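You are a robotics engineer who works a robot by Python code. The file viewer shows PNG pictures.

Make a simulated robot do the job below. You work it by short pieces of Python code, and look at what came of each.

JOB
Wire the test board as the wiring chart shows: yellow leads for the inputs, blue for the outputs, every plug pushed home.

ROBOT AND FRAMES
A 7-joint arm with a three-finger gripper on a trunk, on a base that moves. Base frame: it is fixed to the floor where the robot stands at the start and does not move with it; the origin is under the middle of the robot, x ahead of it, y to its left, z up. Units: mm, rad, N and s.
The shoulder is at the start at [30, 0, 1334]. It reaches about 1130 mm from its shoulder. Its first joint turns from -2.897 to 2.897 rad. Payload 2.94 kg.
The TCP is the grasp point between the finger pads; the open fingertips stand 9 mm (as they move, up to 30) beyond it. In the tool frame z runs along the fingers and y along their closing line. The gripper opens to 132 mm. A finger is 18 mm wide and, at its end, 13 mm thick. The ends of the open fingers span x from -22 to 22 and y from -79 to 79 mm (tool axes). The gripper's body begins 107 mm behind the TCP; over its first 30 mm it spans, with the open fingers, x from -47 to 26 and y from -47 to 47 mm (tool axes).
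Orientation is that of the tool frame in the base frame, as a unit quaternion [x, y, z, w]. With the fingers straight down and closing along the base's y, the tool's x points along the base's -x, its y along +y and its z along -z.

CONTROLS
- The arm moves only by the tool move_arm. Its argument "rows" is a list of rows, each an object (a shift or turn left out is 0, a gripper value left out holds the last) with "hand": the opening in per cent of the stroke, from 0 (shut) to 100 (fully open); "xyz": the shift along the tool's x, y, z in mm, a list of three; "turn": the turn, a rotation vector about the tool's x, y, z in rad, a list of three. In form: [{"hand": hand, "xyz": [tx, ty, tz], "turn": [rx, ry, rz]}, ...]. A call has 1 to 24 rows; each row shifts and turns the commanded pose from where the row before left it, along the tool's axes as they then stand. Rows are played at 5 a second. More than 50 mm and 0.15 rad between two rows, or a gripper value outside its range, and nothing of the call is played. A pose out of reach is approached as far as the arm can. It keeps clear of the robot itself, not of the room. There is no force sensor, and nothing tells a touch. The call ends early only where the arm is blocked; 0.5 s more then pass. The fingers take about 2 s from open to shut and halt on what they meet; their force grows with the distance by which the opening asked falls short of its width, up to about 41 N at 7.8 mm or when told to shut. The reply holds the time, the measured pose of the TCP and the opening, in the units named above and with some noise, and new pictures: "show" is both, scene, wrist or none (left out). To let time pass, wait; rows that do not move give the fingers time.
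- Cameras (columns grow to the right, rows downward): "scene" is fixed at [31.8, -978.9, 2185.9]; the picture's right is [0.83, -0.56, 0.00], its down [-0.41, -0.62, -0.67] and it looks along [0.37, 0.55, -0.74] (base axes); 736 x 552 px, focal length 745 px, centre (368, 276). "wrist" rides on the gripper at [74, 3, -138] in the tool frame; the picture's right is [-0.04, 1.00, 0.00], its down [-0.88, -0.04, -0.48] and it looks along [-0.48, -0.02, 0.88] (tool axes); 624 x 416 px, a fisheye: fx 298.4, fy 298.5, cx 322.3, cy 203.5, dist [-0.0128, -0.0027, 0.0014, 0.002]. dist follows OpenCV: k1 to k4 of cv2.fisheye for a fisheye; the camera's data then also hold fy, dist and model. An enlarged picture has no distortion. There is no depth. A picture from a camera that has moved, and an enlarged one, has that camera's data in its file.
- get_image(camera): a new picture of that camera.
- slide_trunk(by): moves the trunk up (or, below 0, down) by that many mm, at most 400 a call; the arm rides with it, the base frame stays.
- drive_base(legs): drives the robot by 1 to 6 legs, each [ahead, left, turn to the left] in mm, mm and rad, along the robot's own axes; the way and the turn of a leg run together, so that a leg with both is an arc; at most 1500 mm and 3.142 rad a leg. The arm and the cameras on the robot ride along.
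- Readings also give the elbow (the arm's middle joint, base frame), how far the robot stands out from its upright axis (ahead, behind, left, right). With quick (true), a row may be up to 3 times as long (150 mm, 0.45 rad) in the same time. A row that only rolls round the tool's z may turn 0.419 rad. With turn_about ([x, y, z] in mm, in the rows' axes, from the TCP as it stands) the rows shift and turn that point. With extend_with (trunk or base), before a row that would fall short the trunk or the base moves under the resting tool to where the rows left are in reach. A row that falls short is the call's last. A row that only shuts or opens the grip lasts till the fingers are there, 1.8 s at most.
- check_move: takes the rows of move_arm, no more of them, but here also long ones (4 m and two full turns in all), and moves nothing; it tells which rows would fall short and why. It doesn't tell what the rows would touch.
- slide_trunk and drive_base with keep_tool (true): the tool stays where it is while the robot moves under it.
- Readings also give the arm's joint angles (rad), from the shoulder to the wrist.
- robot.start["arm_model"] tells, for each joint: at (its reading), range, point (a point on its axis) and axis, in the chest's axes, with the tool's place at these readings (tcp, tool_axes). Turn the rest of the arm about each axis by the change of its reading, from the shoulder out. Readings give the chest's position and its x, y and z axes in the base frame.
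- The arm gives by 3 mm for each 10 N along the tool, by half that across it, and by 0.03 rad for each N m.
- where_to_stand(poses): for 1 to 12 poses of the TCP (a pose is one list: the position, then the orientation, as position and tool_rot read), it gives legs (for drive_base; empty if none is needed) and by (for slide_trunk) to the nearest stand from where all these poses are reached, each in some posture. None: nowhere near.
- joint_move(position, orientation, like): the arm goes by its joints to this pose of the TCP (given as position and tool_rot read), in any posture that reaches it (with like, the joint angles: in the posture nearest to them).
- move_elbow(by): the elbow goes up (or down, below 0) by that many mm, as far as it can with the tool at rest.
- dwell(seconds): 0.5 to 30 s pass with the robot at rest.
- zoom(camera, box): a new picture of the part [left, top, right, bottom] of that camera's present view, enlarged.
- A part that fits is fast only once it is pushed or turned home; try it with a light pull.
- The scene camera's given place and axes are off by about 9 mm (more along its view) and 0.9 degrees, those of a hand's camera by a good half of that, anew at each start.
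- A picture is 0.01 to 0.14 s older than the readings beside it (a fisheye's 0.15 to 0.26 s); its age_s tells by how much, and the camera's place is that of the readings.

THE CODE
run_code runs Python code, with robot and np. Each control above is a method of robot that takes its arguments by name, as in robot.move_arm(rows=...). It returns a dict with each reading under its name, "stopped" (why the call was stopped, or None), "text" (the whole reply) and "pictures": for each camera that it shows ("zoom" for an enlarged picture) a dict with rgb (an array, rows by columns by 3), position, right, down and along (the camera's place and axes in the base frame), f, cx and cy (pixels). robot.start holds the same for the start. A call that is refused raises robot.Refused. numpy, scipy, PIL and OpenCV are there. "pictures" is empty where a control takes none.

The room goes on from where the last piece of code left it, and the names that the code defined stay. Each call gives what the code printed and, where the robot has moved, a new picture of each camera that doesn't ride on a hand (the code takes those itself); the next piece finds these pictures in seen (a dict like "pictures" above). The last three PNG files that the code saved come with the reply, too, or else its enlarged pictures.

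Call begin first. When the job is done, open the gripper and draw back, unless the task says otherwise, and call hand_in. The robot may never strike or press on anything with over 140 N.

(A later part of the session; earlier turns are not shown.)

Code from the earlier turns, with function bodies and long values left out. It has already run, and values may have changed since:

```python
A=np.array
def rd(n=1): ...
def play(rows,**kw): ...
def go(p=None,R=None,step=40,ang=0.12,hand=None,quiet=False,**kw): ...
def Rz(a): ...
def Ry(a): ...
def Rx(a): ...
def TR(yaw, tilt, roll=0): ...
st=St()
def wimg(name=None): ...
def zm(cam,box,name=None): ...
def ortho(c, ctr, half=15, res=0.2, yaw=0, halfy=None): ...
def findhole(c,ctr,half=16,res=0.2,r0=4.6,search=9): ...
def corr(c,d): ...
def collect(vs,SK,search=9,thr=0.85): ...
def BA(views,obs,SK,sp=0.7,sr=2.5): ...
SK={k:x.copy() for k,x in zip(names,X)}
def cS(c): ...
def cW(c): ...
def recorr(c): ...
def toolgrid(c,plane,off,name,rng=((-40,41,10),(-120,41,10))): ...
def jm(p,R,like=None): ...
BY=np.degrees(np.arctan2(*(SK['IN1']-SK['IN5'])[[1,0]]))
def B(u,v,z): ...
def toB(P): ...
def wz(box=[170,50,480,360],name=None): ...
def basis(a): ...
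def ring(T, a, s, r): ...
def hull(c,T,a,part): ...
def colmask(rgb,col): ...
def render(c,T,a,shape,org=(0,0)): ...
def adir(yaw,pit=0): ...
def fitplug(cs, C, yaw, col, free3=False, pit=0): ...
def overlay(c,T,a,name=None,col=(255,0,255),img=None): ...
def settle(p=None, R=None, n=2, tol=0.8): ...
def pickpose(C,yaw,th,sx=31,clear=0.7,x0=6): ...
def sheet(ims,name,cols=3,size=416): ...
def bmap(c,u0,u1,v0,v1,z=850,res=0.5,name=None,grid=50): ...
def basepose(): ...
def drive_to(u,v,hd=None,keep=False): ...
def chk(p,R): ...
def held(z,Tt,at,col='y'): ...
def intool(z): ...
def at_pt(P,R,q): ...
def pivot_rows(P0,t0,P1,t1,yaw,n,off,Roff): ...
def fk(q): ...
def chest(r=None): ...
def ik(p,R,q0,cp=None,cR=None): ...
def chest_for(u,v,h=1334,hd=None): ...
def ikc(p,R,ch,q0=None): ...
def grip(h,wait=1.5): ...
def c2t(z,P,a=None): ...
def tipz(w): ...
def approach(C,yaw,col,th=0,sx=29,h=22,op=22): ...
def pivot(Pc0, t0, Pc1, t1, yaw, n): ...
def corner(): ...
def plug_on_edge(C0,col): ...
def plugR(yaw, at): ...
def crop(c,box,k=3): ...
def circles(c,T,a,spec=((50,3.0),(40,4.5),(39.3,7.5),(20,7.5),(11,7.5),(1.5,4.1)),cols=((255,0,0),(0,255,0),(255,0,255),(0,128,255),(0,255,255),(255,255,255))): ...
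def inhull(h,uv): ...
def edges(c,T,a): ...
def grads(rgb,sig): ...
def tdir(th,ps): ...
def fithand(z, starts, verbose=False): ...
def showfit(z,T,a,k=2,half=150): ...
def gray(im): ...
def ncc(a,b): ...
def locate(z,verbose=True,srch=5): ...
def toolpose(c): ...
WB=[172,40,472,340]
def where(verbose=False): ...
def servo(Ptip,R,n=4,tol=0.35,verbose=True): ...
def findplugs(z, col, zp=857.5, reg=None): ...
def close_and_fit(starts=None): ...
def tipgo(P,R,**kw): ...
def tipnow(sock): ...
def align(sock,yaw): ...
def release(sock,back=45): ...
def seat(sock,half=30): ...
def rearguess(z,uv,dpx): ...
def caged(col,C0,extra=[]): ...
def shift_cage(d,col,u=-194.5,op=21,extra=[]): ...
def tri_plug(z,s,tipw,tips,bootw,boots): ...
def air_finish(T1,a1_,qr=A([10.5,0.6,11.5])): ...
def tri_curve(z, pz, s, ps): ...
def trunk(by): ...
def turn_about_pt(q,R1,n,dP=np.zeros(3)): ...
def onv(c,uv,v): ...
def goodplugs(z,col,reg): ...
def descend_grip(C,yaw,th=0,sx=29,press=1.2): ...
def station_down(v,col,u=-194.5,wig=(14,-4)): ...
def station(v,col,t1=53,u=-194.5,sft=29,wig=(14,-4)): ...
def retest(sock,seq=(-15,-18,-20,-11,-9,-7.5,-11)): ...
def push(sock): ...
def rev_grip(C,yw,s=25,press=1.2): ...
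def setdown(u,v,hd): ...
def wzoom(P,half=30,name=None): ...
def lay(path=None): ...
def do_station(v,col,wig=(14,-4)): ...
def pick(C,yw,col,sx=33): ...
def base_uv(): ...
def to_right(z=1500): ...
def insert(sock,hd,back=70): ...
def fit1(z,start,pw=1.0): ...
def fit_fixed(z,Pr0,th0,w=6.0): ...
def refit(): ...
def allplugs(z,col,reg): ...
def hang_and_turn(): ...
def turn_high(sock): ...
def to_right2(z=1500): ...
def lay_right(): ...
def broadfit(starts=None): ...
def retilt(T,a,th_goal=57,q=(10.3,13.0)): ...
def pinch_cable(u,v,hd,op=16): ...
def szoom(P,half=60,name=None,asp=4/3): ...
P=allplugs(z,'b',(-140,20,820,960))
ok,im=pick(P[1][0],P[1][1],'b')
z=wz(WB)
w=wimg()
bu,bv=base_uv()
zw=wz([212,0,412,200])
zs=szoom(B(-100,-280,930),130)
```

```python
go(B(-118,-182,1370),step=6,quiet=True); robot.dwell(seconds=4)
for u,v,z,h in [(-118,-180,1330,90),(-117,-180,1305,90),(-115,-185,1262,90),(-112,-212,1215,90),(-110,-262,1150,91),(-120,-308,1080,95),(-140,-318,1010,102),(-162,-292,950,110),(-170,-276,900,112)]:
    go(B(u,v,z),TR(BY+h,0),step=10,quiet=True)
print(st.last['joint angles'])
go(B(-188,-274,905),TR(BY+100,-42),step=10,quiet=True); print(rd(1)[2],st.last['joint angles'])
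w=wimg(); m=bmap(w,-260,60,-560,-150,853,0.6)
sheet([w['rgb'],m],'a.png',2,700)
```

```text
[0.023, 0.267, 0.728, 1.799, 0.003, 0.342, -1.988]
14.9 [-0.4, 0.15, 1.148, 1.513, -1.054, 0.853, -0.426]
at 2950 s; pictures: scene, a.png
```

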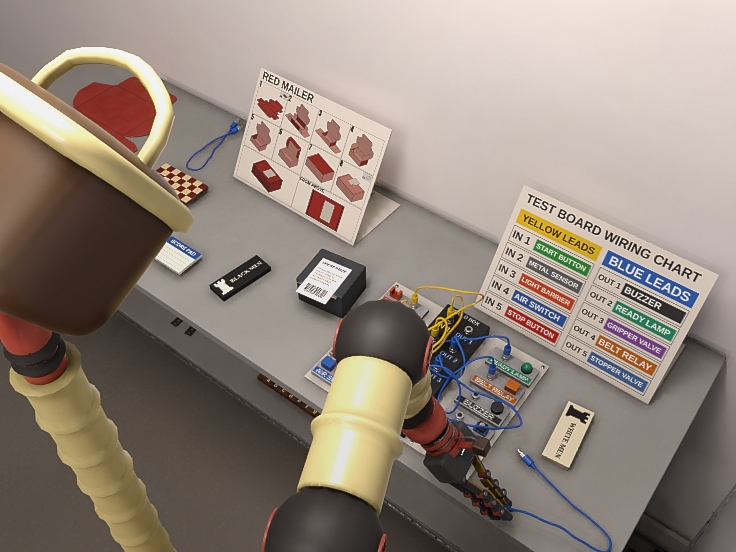

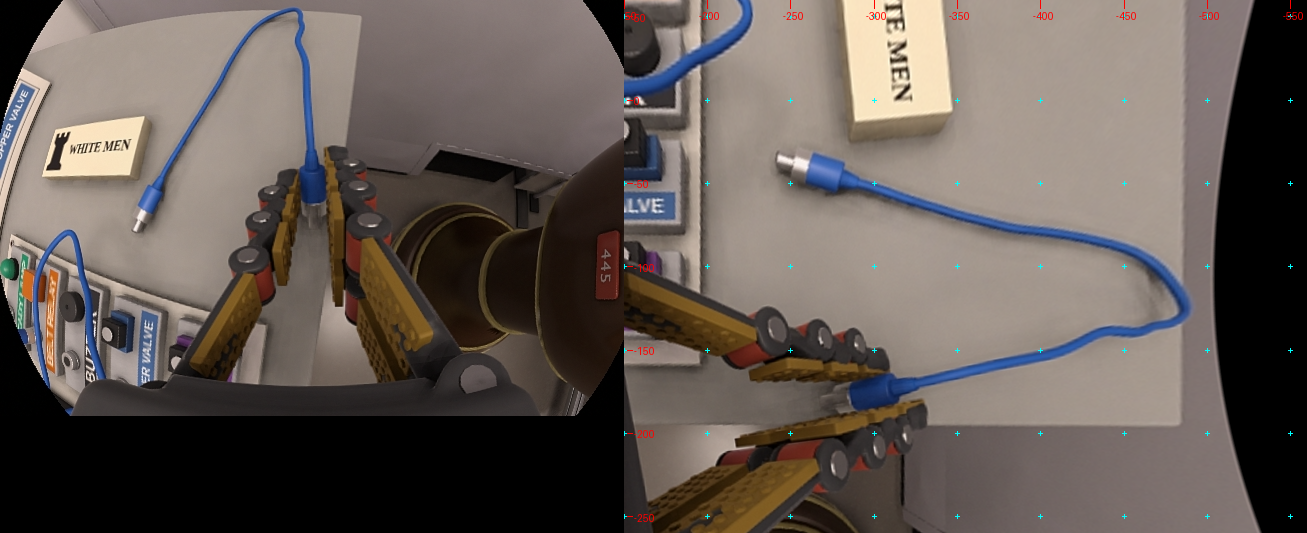

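```python
go(B(-190,-270,897),TR(BY+92,0),step=10,quiet=True)
print(rd(1)[0],st.last['chest position'])
dz=1140-st.last['chest position'][2]
if dz<-20: r=robot.slide_trunk(by=float(dz),keep_tool=True); print(r['stopped'])
print(toB(rd(2)[0]),toB(st.p),st.last['joint angles'])
d,ims=do_station(-260,'b',wig=(4,-4))
sheet(ims,'a.png',2,520)
```

```text
[ 539.9 -594.9  898.3] [102.4, -733.1, 1243.2]
None
[-190.83 -272.49  897.85] [-190. -270.  897.] [0.005, 0.026, 0.744, 1.859, -0.005, 0.51, -1.616]
corner [-194.32 -257.26  851.21]
open 18.3
plug [-194.34 -250.01  857.5 ] 91.4 -353 tool [ 2.35 -0.07 22.55] [-1.    0.02 -0.  ] s_foot 36.7
corner [-194.89 -251.07  852.48] [0.459, 0.26, 0.935, 1.55, 0.901, 1.14, -2.759]
in hand: score -84.8 rear [10.57 -0.14 15.42] theta 53.2 psi 1.1 tip [-13.38   0.62  47.45] s_corner 10.2
shift forward by 1.0
at 2973 s; pictures: scene, a.png
```

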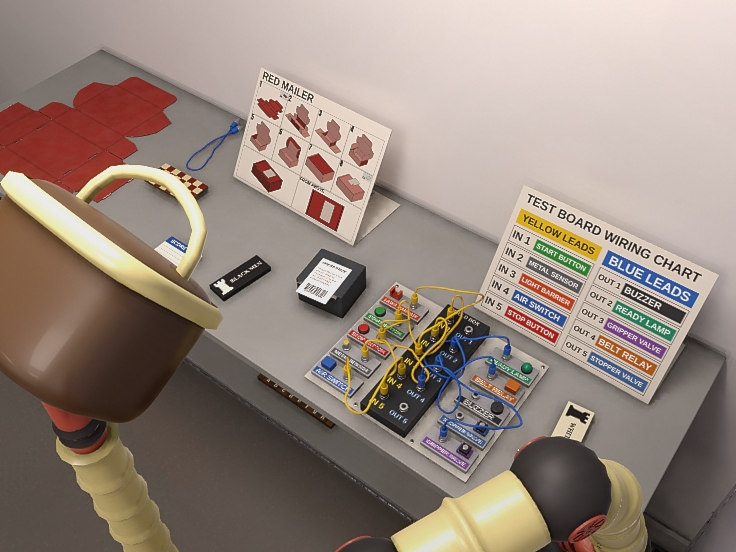

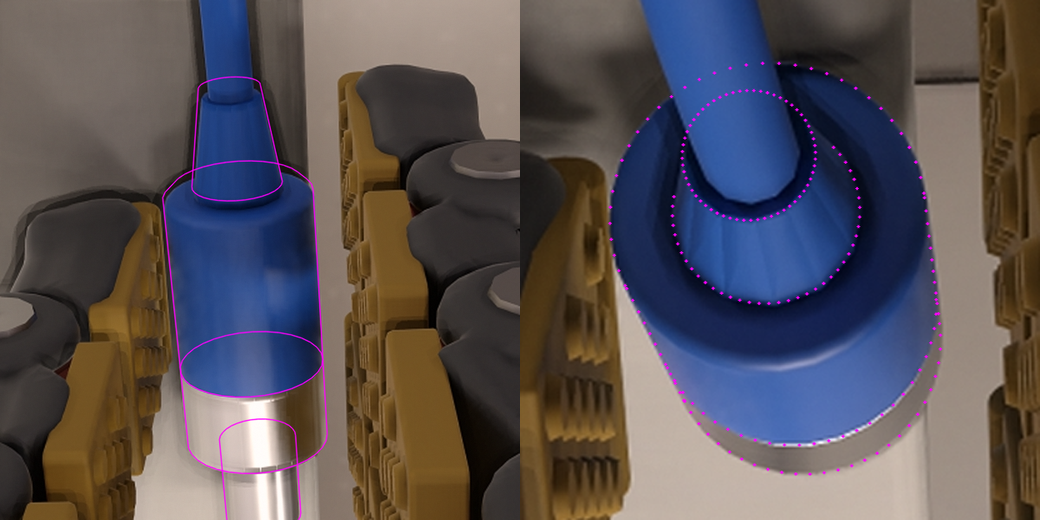

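```python
d,im0=shift_cage(0.5,'b',op=14)
im=close_and_fit()
sheet([im0,im],'a.png',2,520)
```

```text
[-194.26 -251.07  851.58]
in hand: score -85.6 rear [ 9.55  0.24 14.35] theta 53.1 psi 1.1 tip [-14.48   1.    46.32] s_corner 9.9
shift forward by 0.7
closed 15.1 lifted 15.1
in hand: score -80.0 rear [ 8.73  0.52 15.54] theta 53.0 psi 1.5 tip [-15.34   1.59  47.46] s_corner 11.3
at 2980 s; pictures: scene, a.png
```

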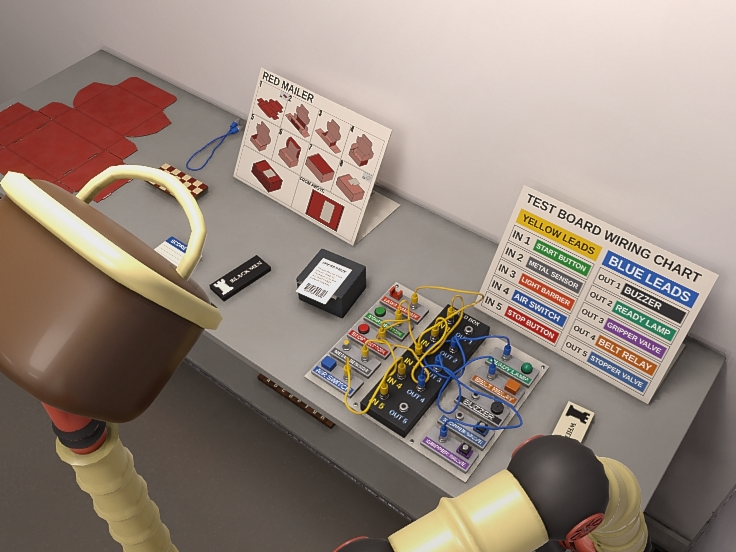

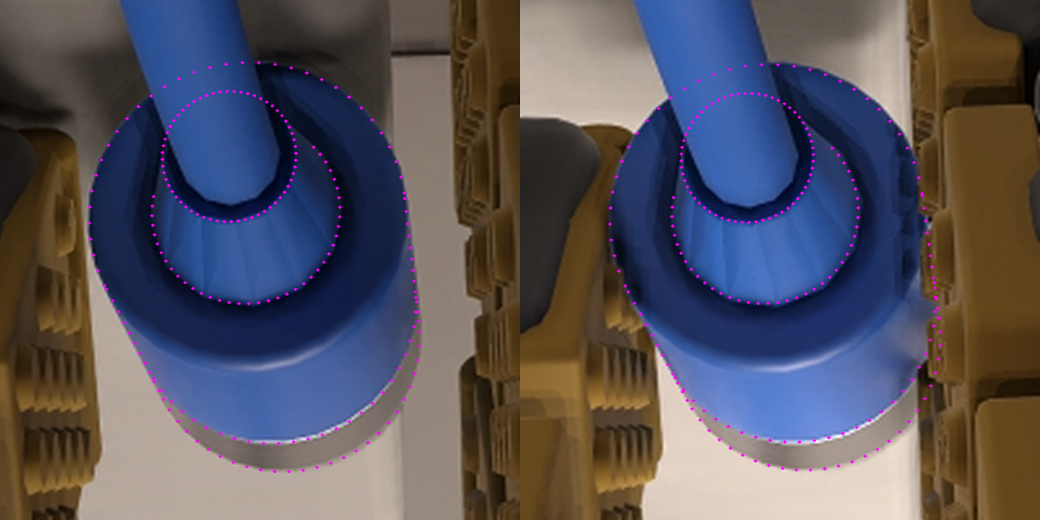

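```python
go(st.p+A([0,0,60]),step=20,quiet=True)
tipgo(B(-150,-290,1000),TR(BY+90,10),step=20,quiet=True)
trunk(120)
tipgo(B(-115,-280,1170),TR(BY+80,-20),step=20,quiet=True)
tipgo(B(-110,-290,1275),TR(BY+50,-20),step=15,quiet=True)
zs0=szoom(B(-100,-300,950),170)
for h,t in ((0,-20),(-45,-28),(-90,-37)): tipgo(B(-110,-315,1275),TR(BY+h,t),step=15,ang=0.1,quiet=True)
print(st.stopped,st.last['joint angles'])
drive_to(-640,-130,BY,keep=True)
robot.dwell(seconds=2); print(rd(1)[2])
T,a,im=refit(); w=wimg(); zs=szoom(B(-100,-300,950),170)
sheet([zs0,zs,w,im],'a.png',2,640)
```

```text
chest z 1262.1 tool [-148.87 -314.39 1165.05]
False [0.41, 0.075, 0.428, 1.47, 0.585, 1.485, 1.0]
base [-640.52 -135.63    0.  ] 0.315 tool [-110.52 -334.22 1323.2 ] moved [ 1.94 -2.42  1.06] [0.62, 0.215, 0.382, 1.326, 0.508, 1.628, 0.859]
15.1
kept depth: score -73.2 rear [ 8.91  0.62 15.22] theta 52.5 psi 1.6 tip [-15.44   1.71  46.94]
at 3008 s; pictures: scene, a.png
```

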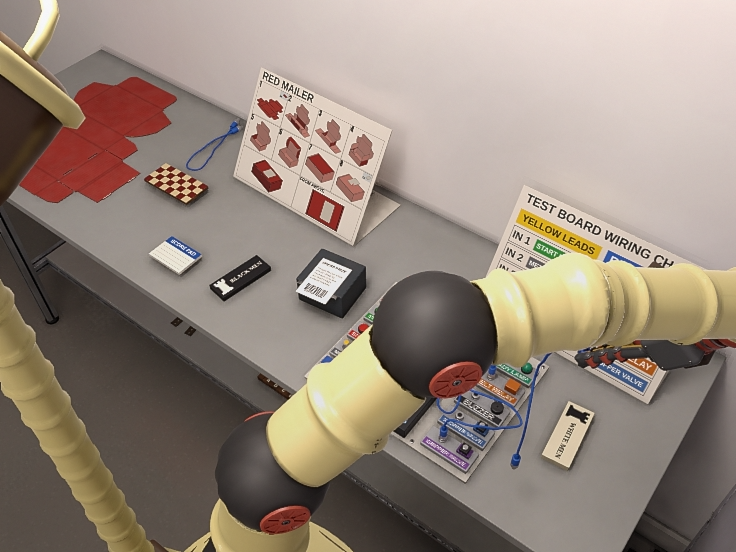

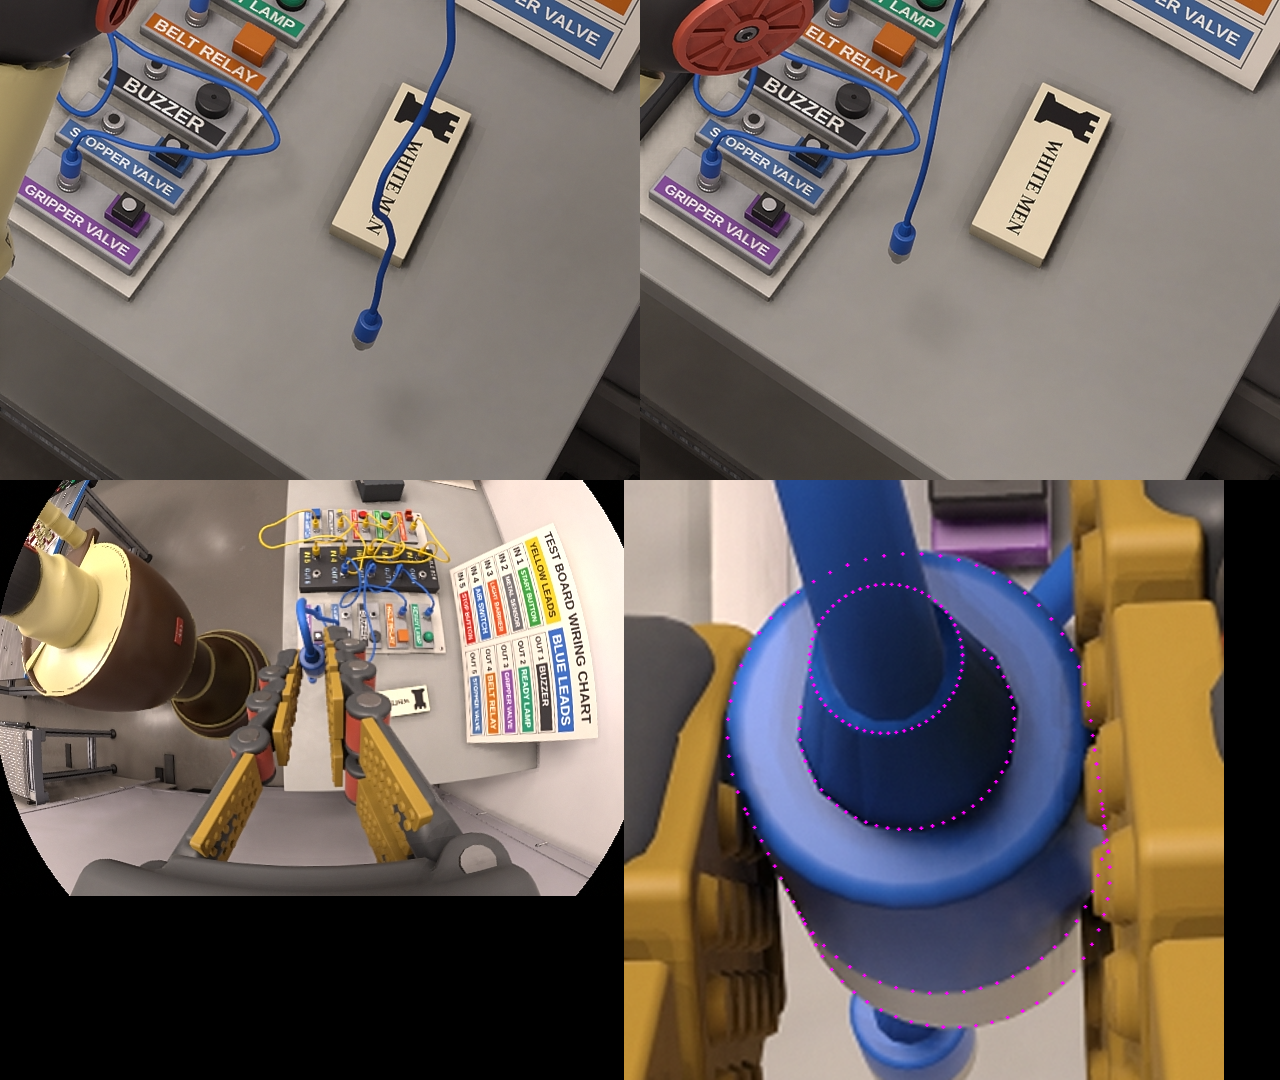

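```python
st.Tt,st.at=T,a
tipgo(B(-115,-365,1262),plugR(BY-90,st.at),step=8,quiet=True); robot.dwell(seconds=3)
for u,v,z in [(-115,-365,1225),(-108,-355,1185),(-75,-305,1125),(-15,-235,1065),(20,-165,1010),(5,-122,965)]:
    tipgo(B(u,v,z),plugR(BY-88,st.at),step=10,quiet=True)
print(st.stopped,st.last['joint angles'])
T,a,im=refit(); w=wimg(); z1=wz([232,90,422,280]); zs=szoom(B(-70,-220,920),170)
sheet([w,im,z1,zs],'a.png',2,700)
```

```text
False [0.25, 0.552, 0.585, 1.286, 0.71, 1.082, 0.827]
kept depth: score -67.0 rear [ 9.01  0.7  14.88] theta 52.5 psi 1.2 tip [-15.32   1.53  46.62]
at 3029 s; pictures: scene, a.png
```

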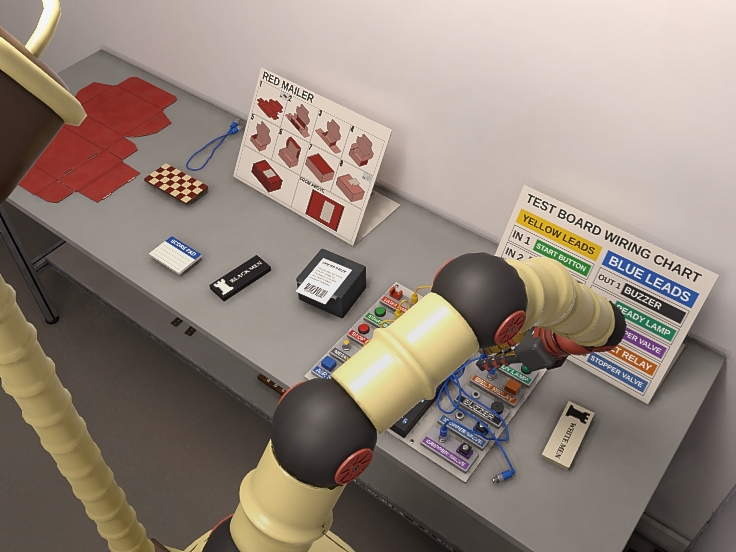

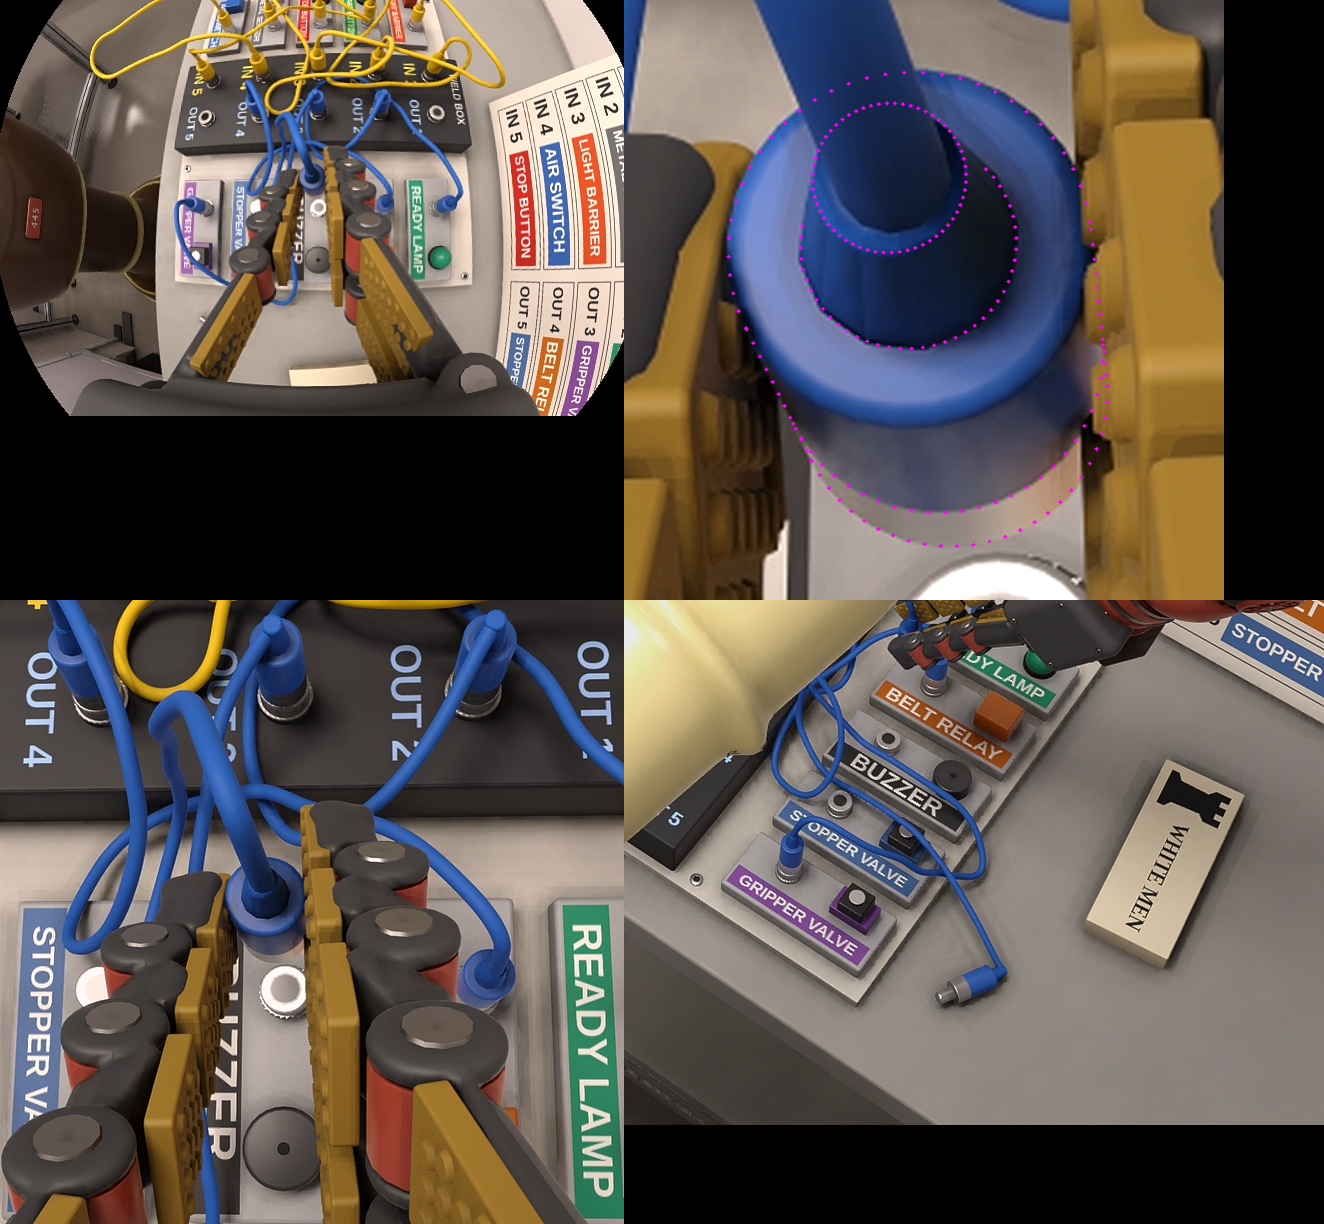

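```python
st.Tt,st.at=T,a
tipgo(B(0,-118,930),plugR(BY-88,st.at),step=8,quiet=True); rd(1)
za=szoom(SK['BUZZ']+A([0,0,20]),65)
tipgo(B(0,-118,900),plugR(BY-88,st.at),step=8,quiet=True); rd(1)
z1=wz([262,120,392,250]); z2=szoom(SK['BUZZ']+A([0,0,20]),65); zs=szoom(B(-70,-220,920),170)
sheet([za,z2,z1,zs],'a.png',2,700)
```

```text
at 3034 s; pictures: scene, a.png
```

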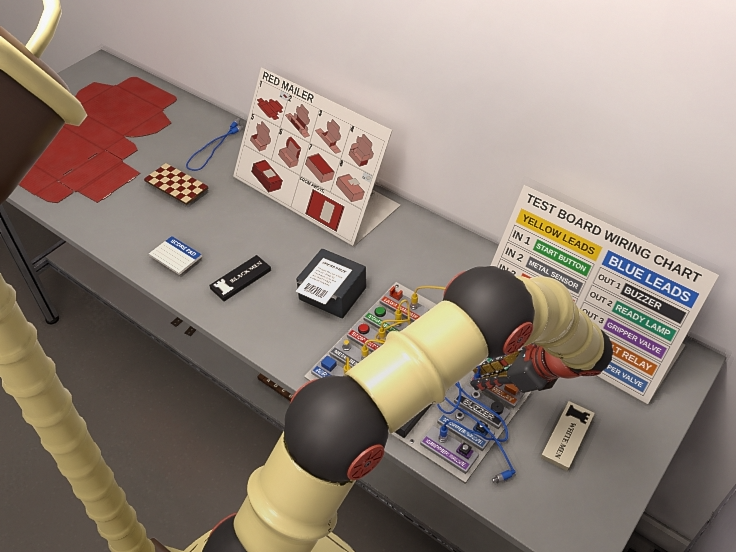

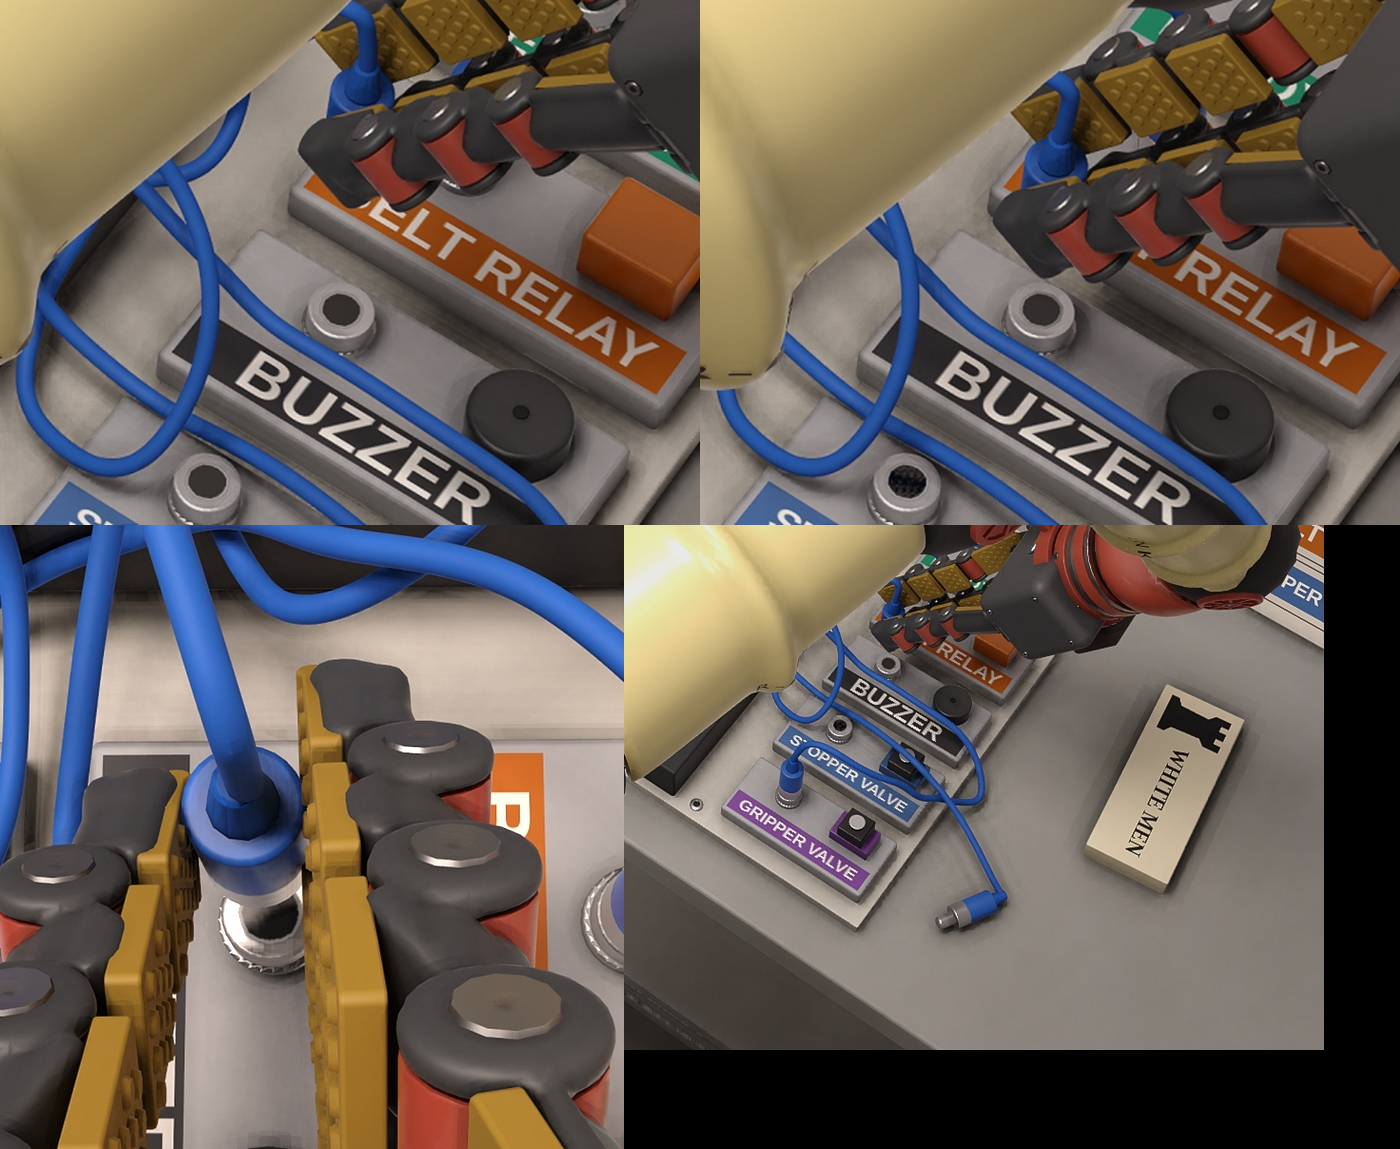

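```python
im=align('BUZZ',BY-88)
ok=push('BUZZ'); print(ok)
z3=szoom(SK['BUZZ']+A([0,0,20]),45); z1=wz([262,120,392,250])
sheet([im,z1,z3],'a.png',3,560)
```

```text
kept depth: score -66.3 rear [ 9.19  0.78 14.42] theta 52.8 psi 1.0 tip [-15.02   1.46  46.26]
aligned [ 0.23 -0.34 -0.72]
[(0, [-0.1, -0.3, 0.6]), (-3, [-0.2, -0.0, -1.4]), (-6, [-0.1, -0.1, -3.7]), (-9, [-0.0, -0.1, -5.9]), (-12, [0.0, -0.1, -7.3]), (-15, [0.0, -0.1, -11.2]), (-18, [0.1, -0.1, -11.3])]
kept depth: score -69.7 rear [ 9.19  0.75 14.46] theta 52.6 psi 0.7 tip [-15.1    1.25  46.23]
home -11.3, under pull -11.2, pushed again -11.3, rest -11.2, slip 0.0
True
at 3051 s; pictures: scene, a.png
```

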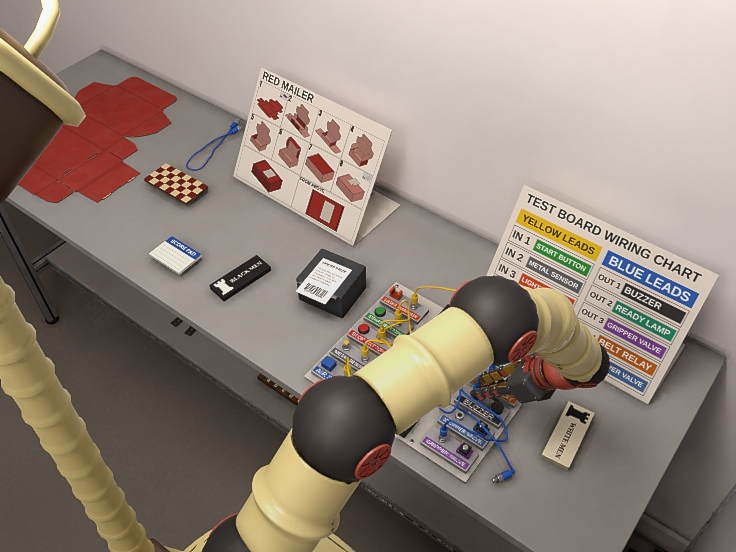

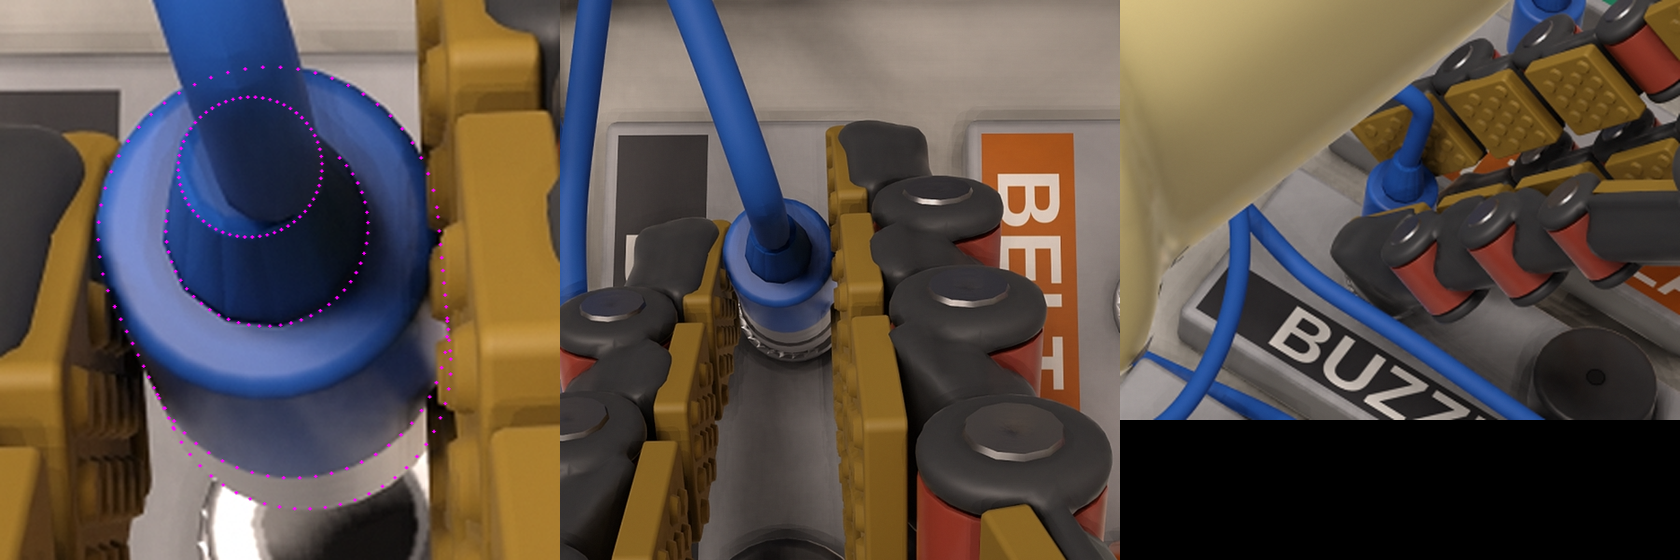

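```python
release('BUZZ',70)
go(st.p+A([0,0,50]),step=15,quiet=True)
go(B(-60,-250,1090),TR(BY-90,-25),step=20,quiet=True); rd(2)
zw=wz([172,0,472,300]); zs=szoom(B(-60,-170,900),130)
P=allplugs(zs,'b',(-190,-60,-330,-215))
sheet([zw,zs],'a.png',2,736)
```

```text
plug [-106.35 -252.31  857.5 ] yaw(B) 153.4 -353
at 3059 s; pictures: scene, a.png
```

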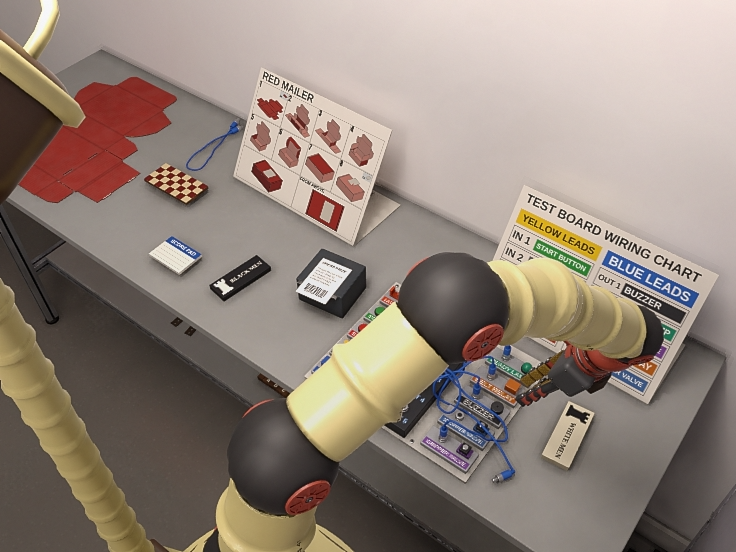

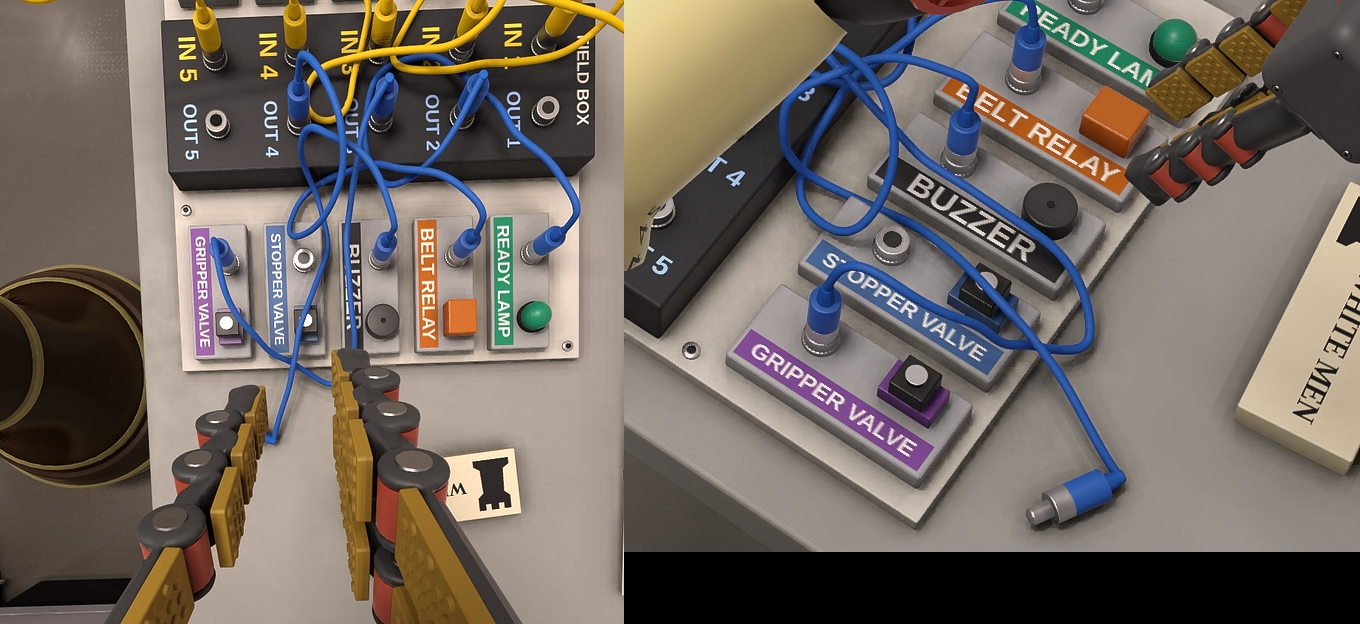

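```python
zc=wz([290,40,380,130]); zs2=szoom(B(-45,-80,915),45)
go(B(-100,-255,1050),TR(BY+30,0),step=20,quiet=True)
go(B(-100,-255,1000),TR(BY+150,0),step=20,quiet=True); print(st.last['joint angles'])
sheet([zc,zs2,wz(WB)],'a.png',3,620)
```

```text
[0.222, 0.182, 0.737, 1.602, -0.002, 0.616, -2.848]
at 3068 s; pictures: scene, a.png
```

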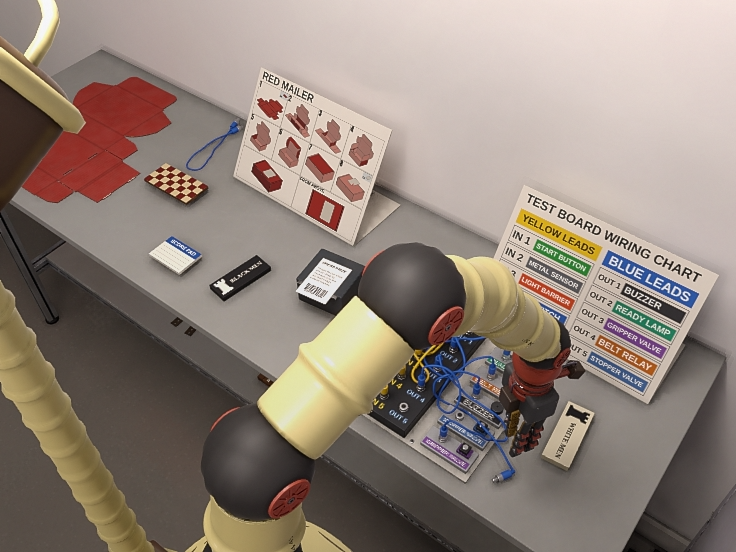

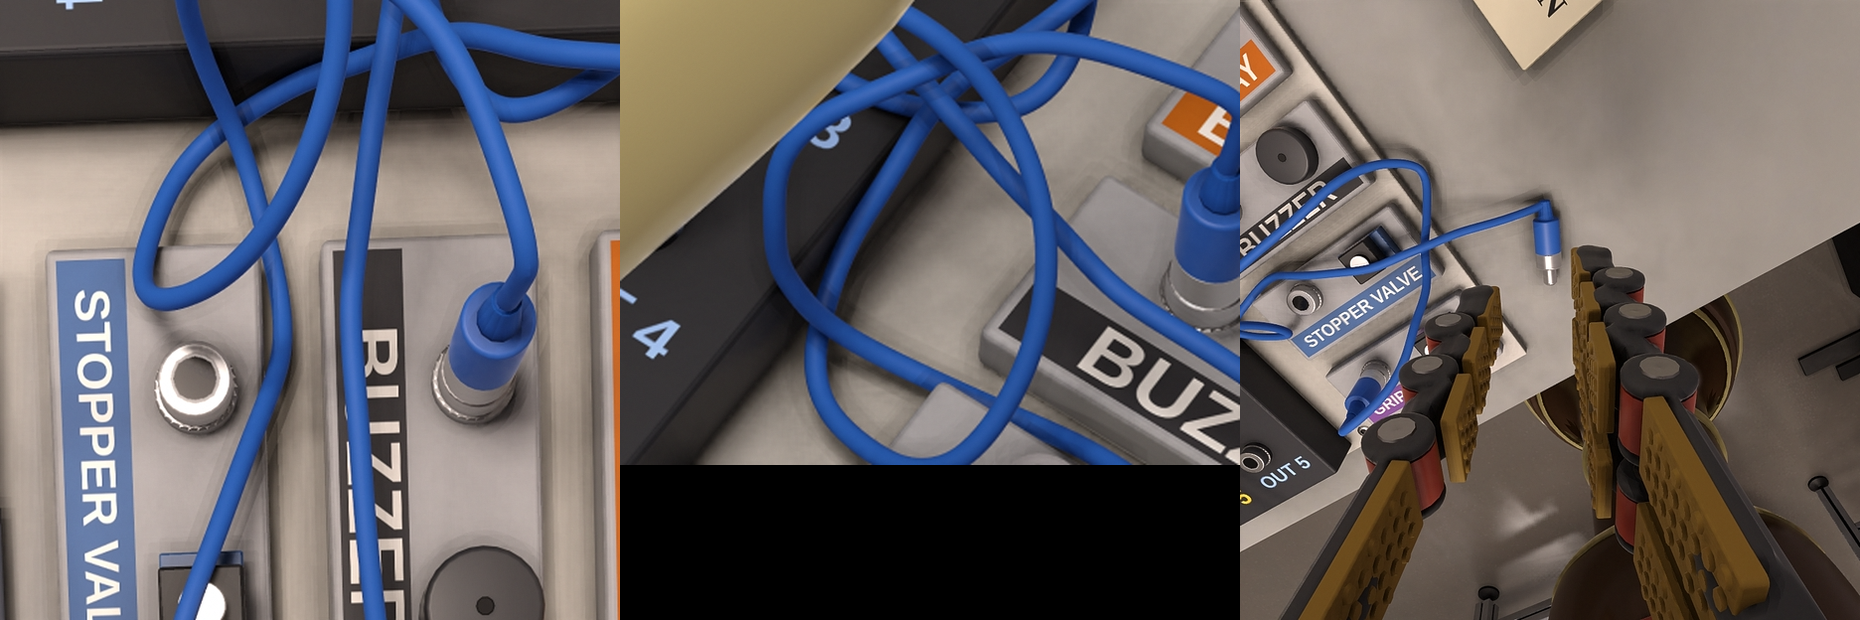

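```python
z=wz(WB); P=allplugs(z,'b',(-150,-60,-300,-215))
ok,im=pick(P[0][0],P[0][1],'b'); print(ok, st.last['joint angles'])
z=wz(WB)
sheet([im,z],'a.png',2,600)
```

```text
plug [-106.71 -253.    857.5 ] yaw(B) 154.1 -363
refit [-107.75 -252.78  857.5 ] 152.6 shift [-1.06 -0.12  0.  ] -366 q [0.223, 0.34, 0.812, 1.548, 0.01, 0.442, -2.93]
grip err [ 0.79 -0.11  1.7 ] [1.69 0.19 0.2 ] opening 14.6 lifted 14.6
True [0.222, 0.367, 0.82, 1.534, 0.002, 0.417, -2.896]
at 3085 s; pictures: scene, a.png
```

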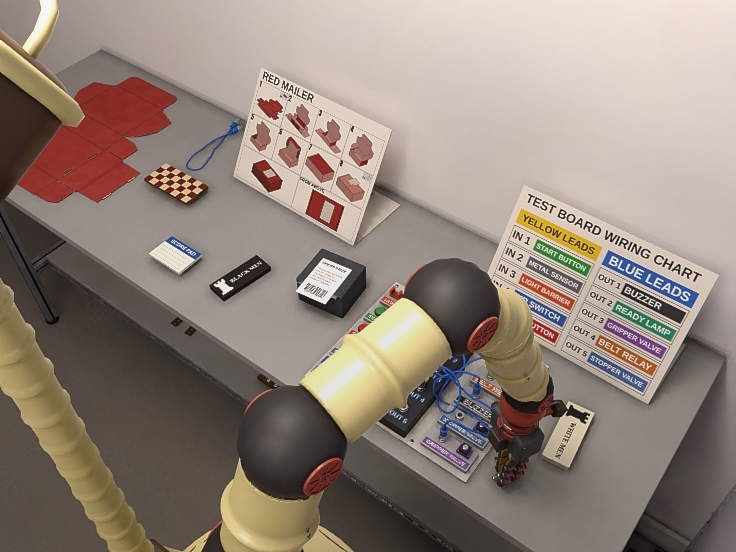

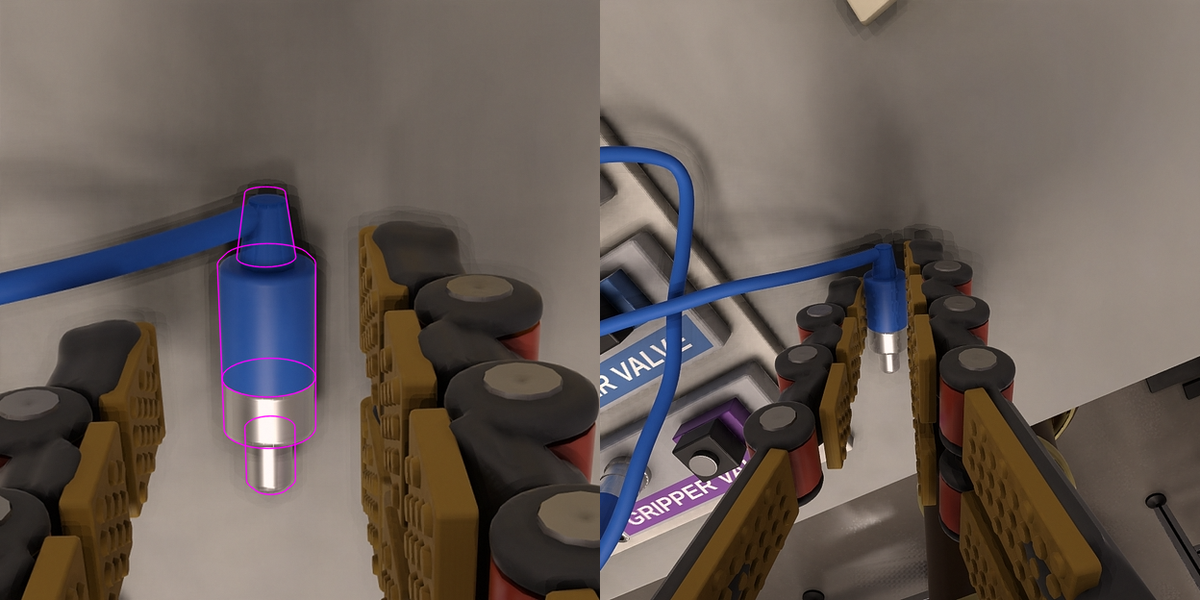

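```python
go(st.p+A([0,0,50]),step=12,quiet=True)
go(B(-150,-290,1000),TR(BY+150,0),step=10,quiet=True)
za=szoom(B(-60,-170,920),130)
go(B(-180,-350,1040),TR(BY+150,0),step=8,quiet=True); print(rd(1)[2],st.last['joint angles'],st.stopped)
zb=szoom(B(-60,-170,920),130); w=wimg()
sheet([za,zb,w],'a.png',2,700)
```

```text
14.6 [0.442, 0.169, 0.62, 1.81, -0.038, 0.538, -3.025] False
at 3093 s; pictures: scene, a.png
```

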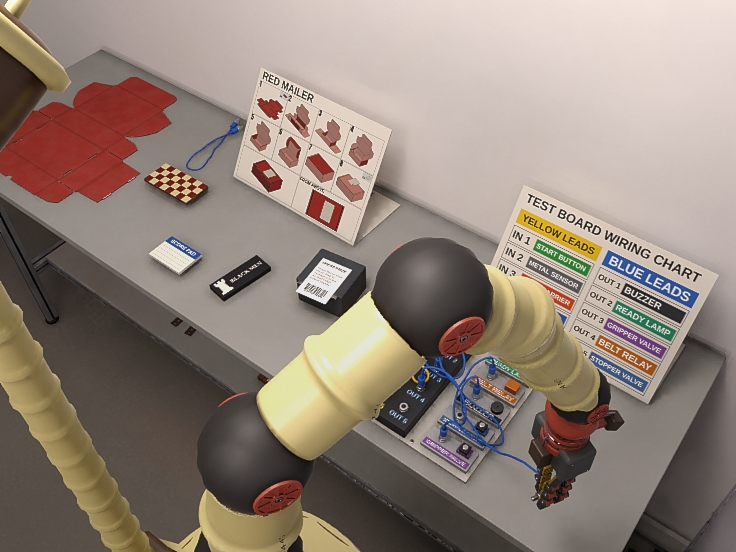

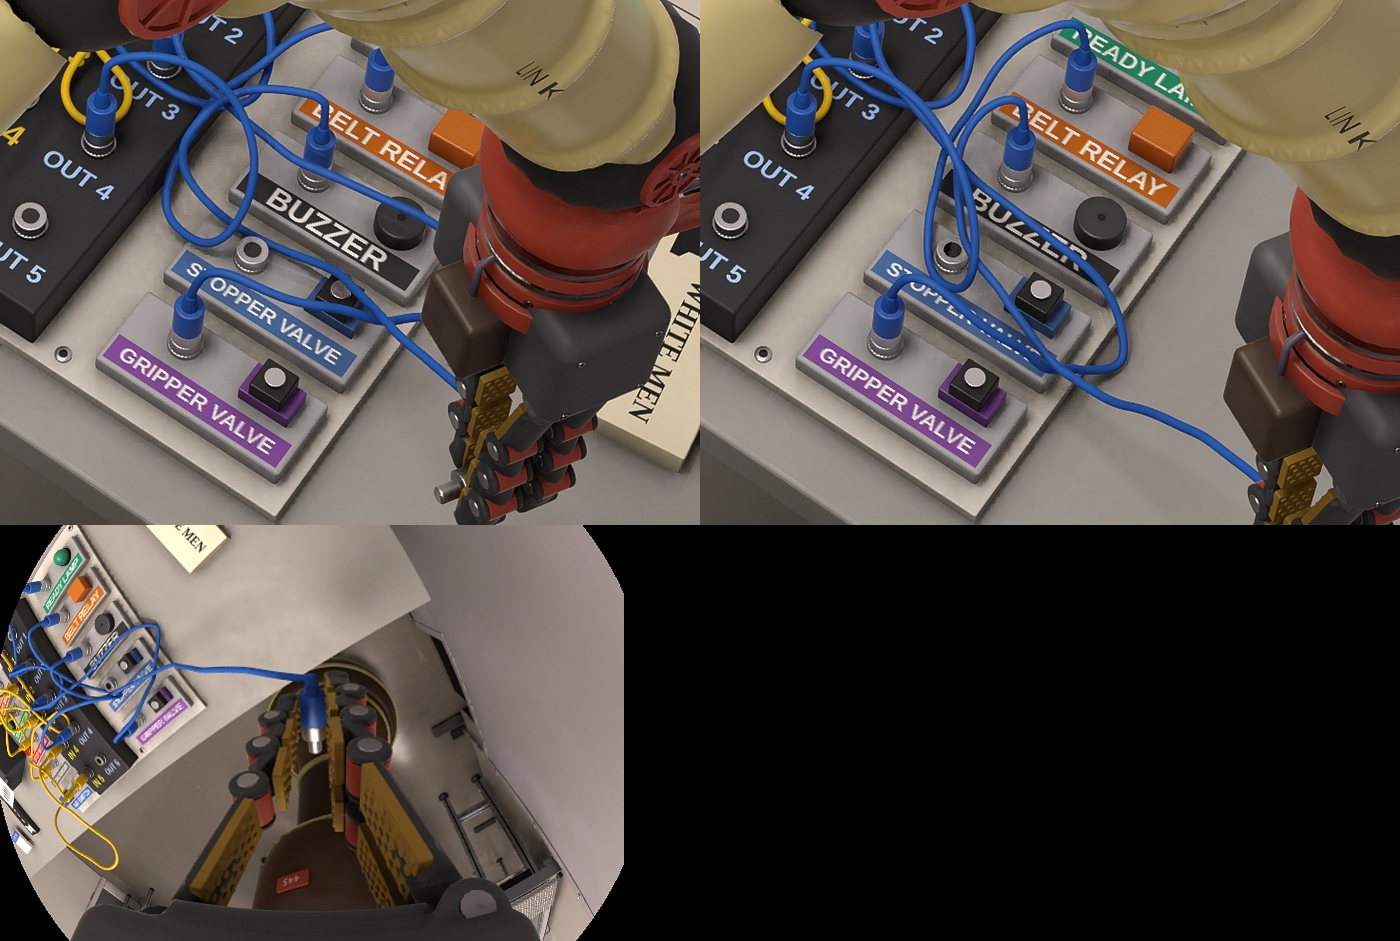

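```python
go(st.p,TR(BY+135,0),quiet=True); rd(1)
zb=szoom(B(-45,-125,925),55); zw=wz([10,70,190,250])
sheet([zb,zw],'a.png',2,736)
```

```text
at 3094 s; pictures: scene, a.png
```

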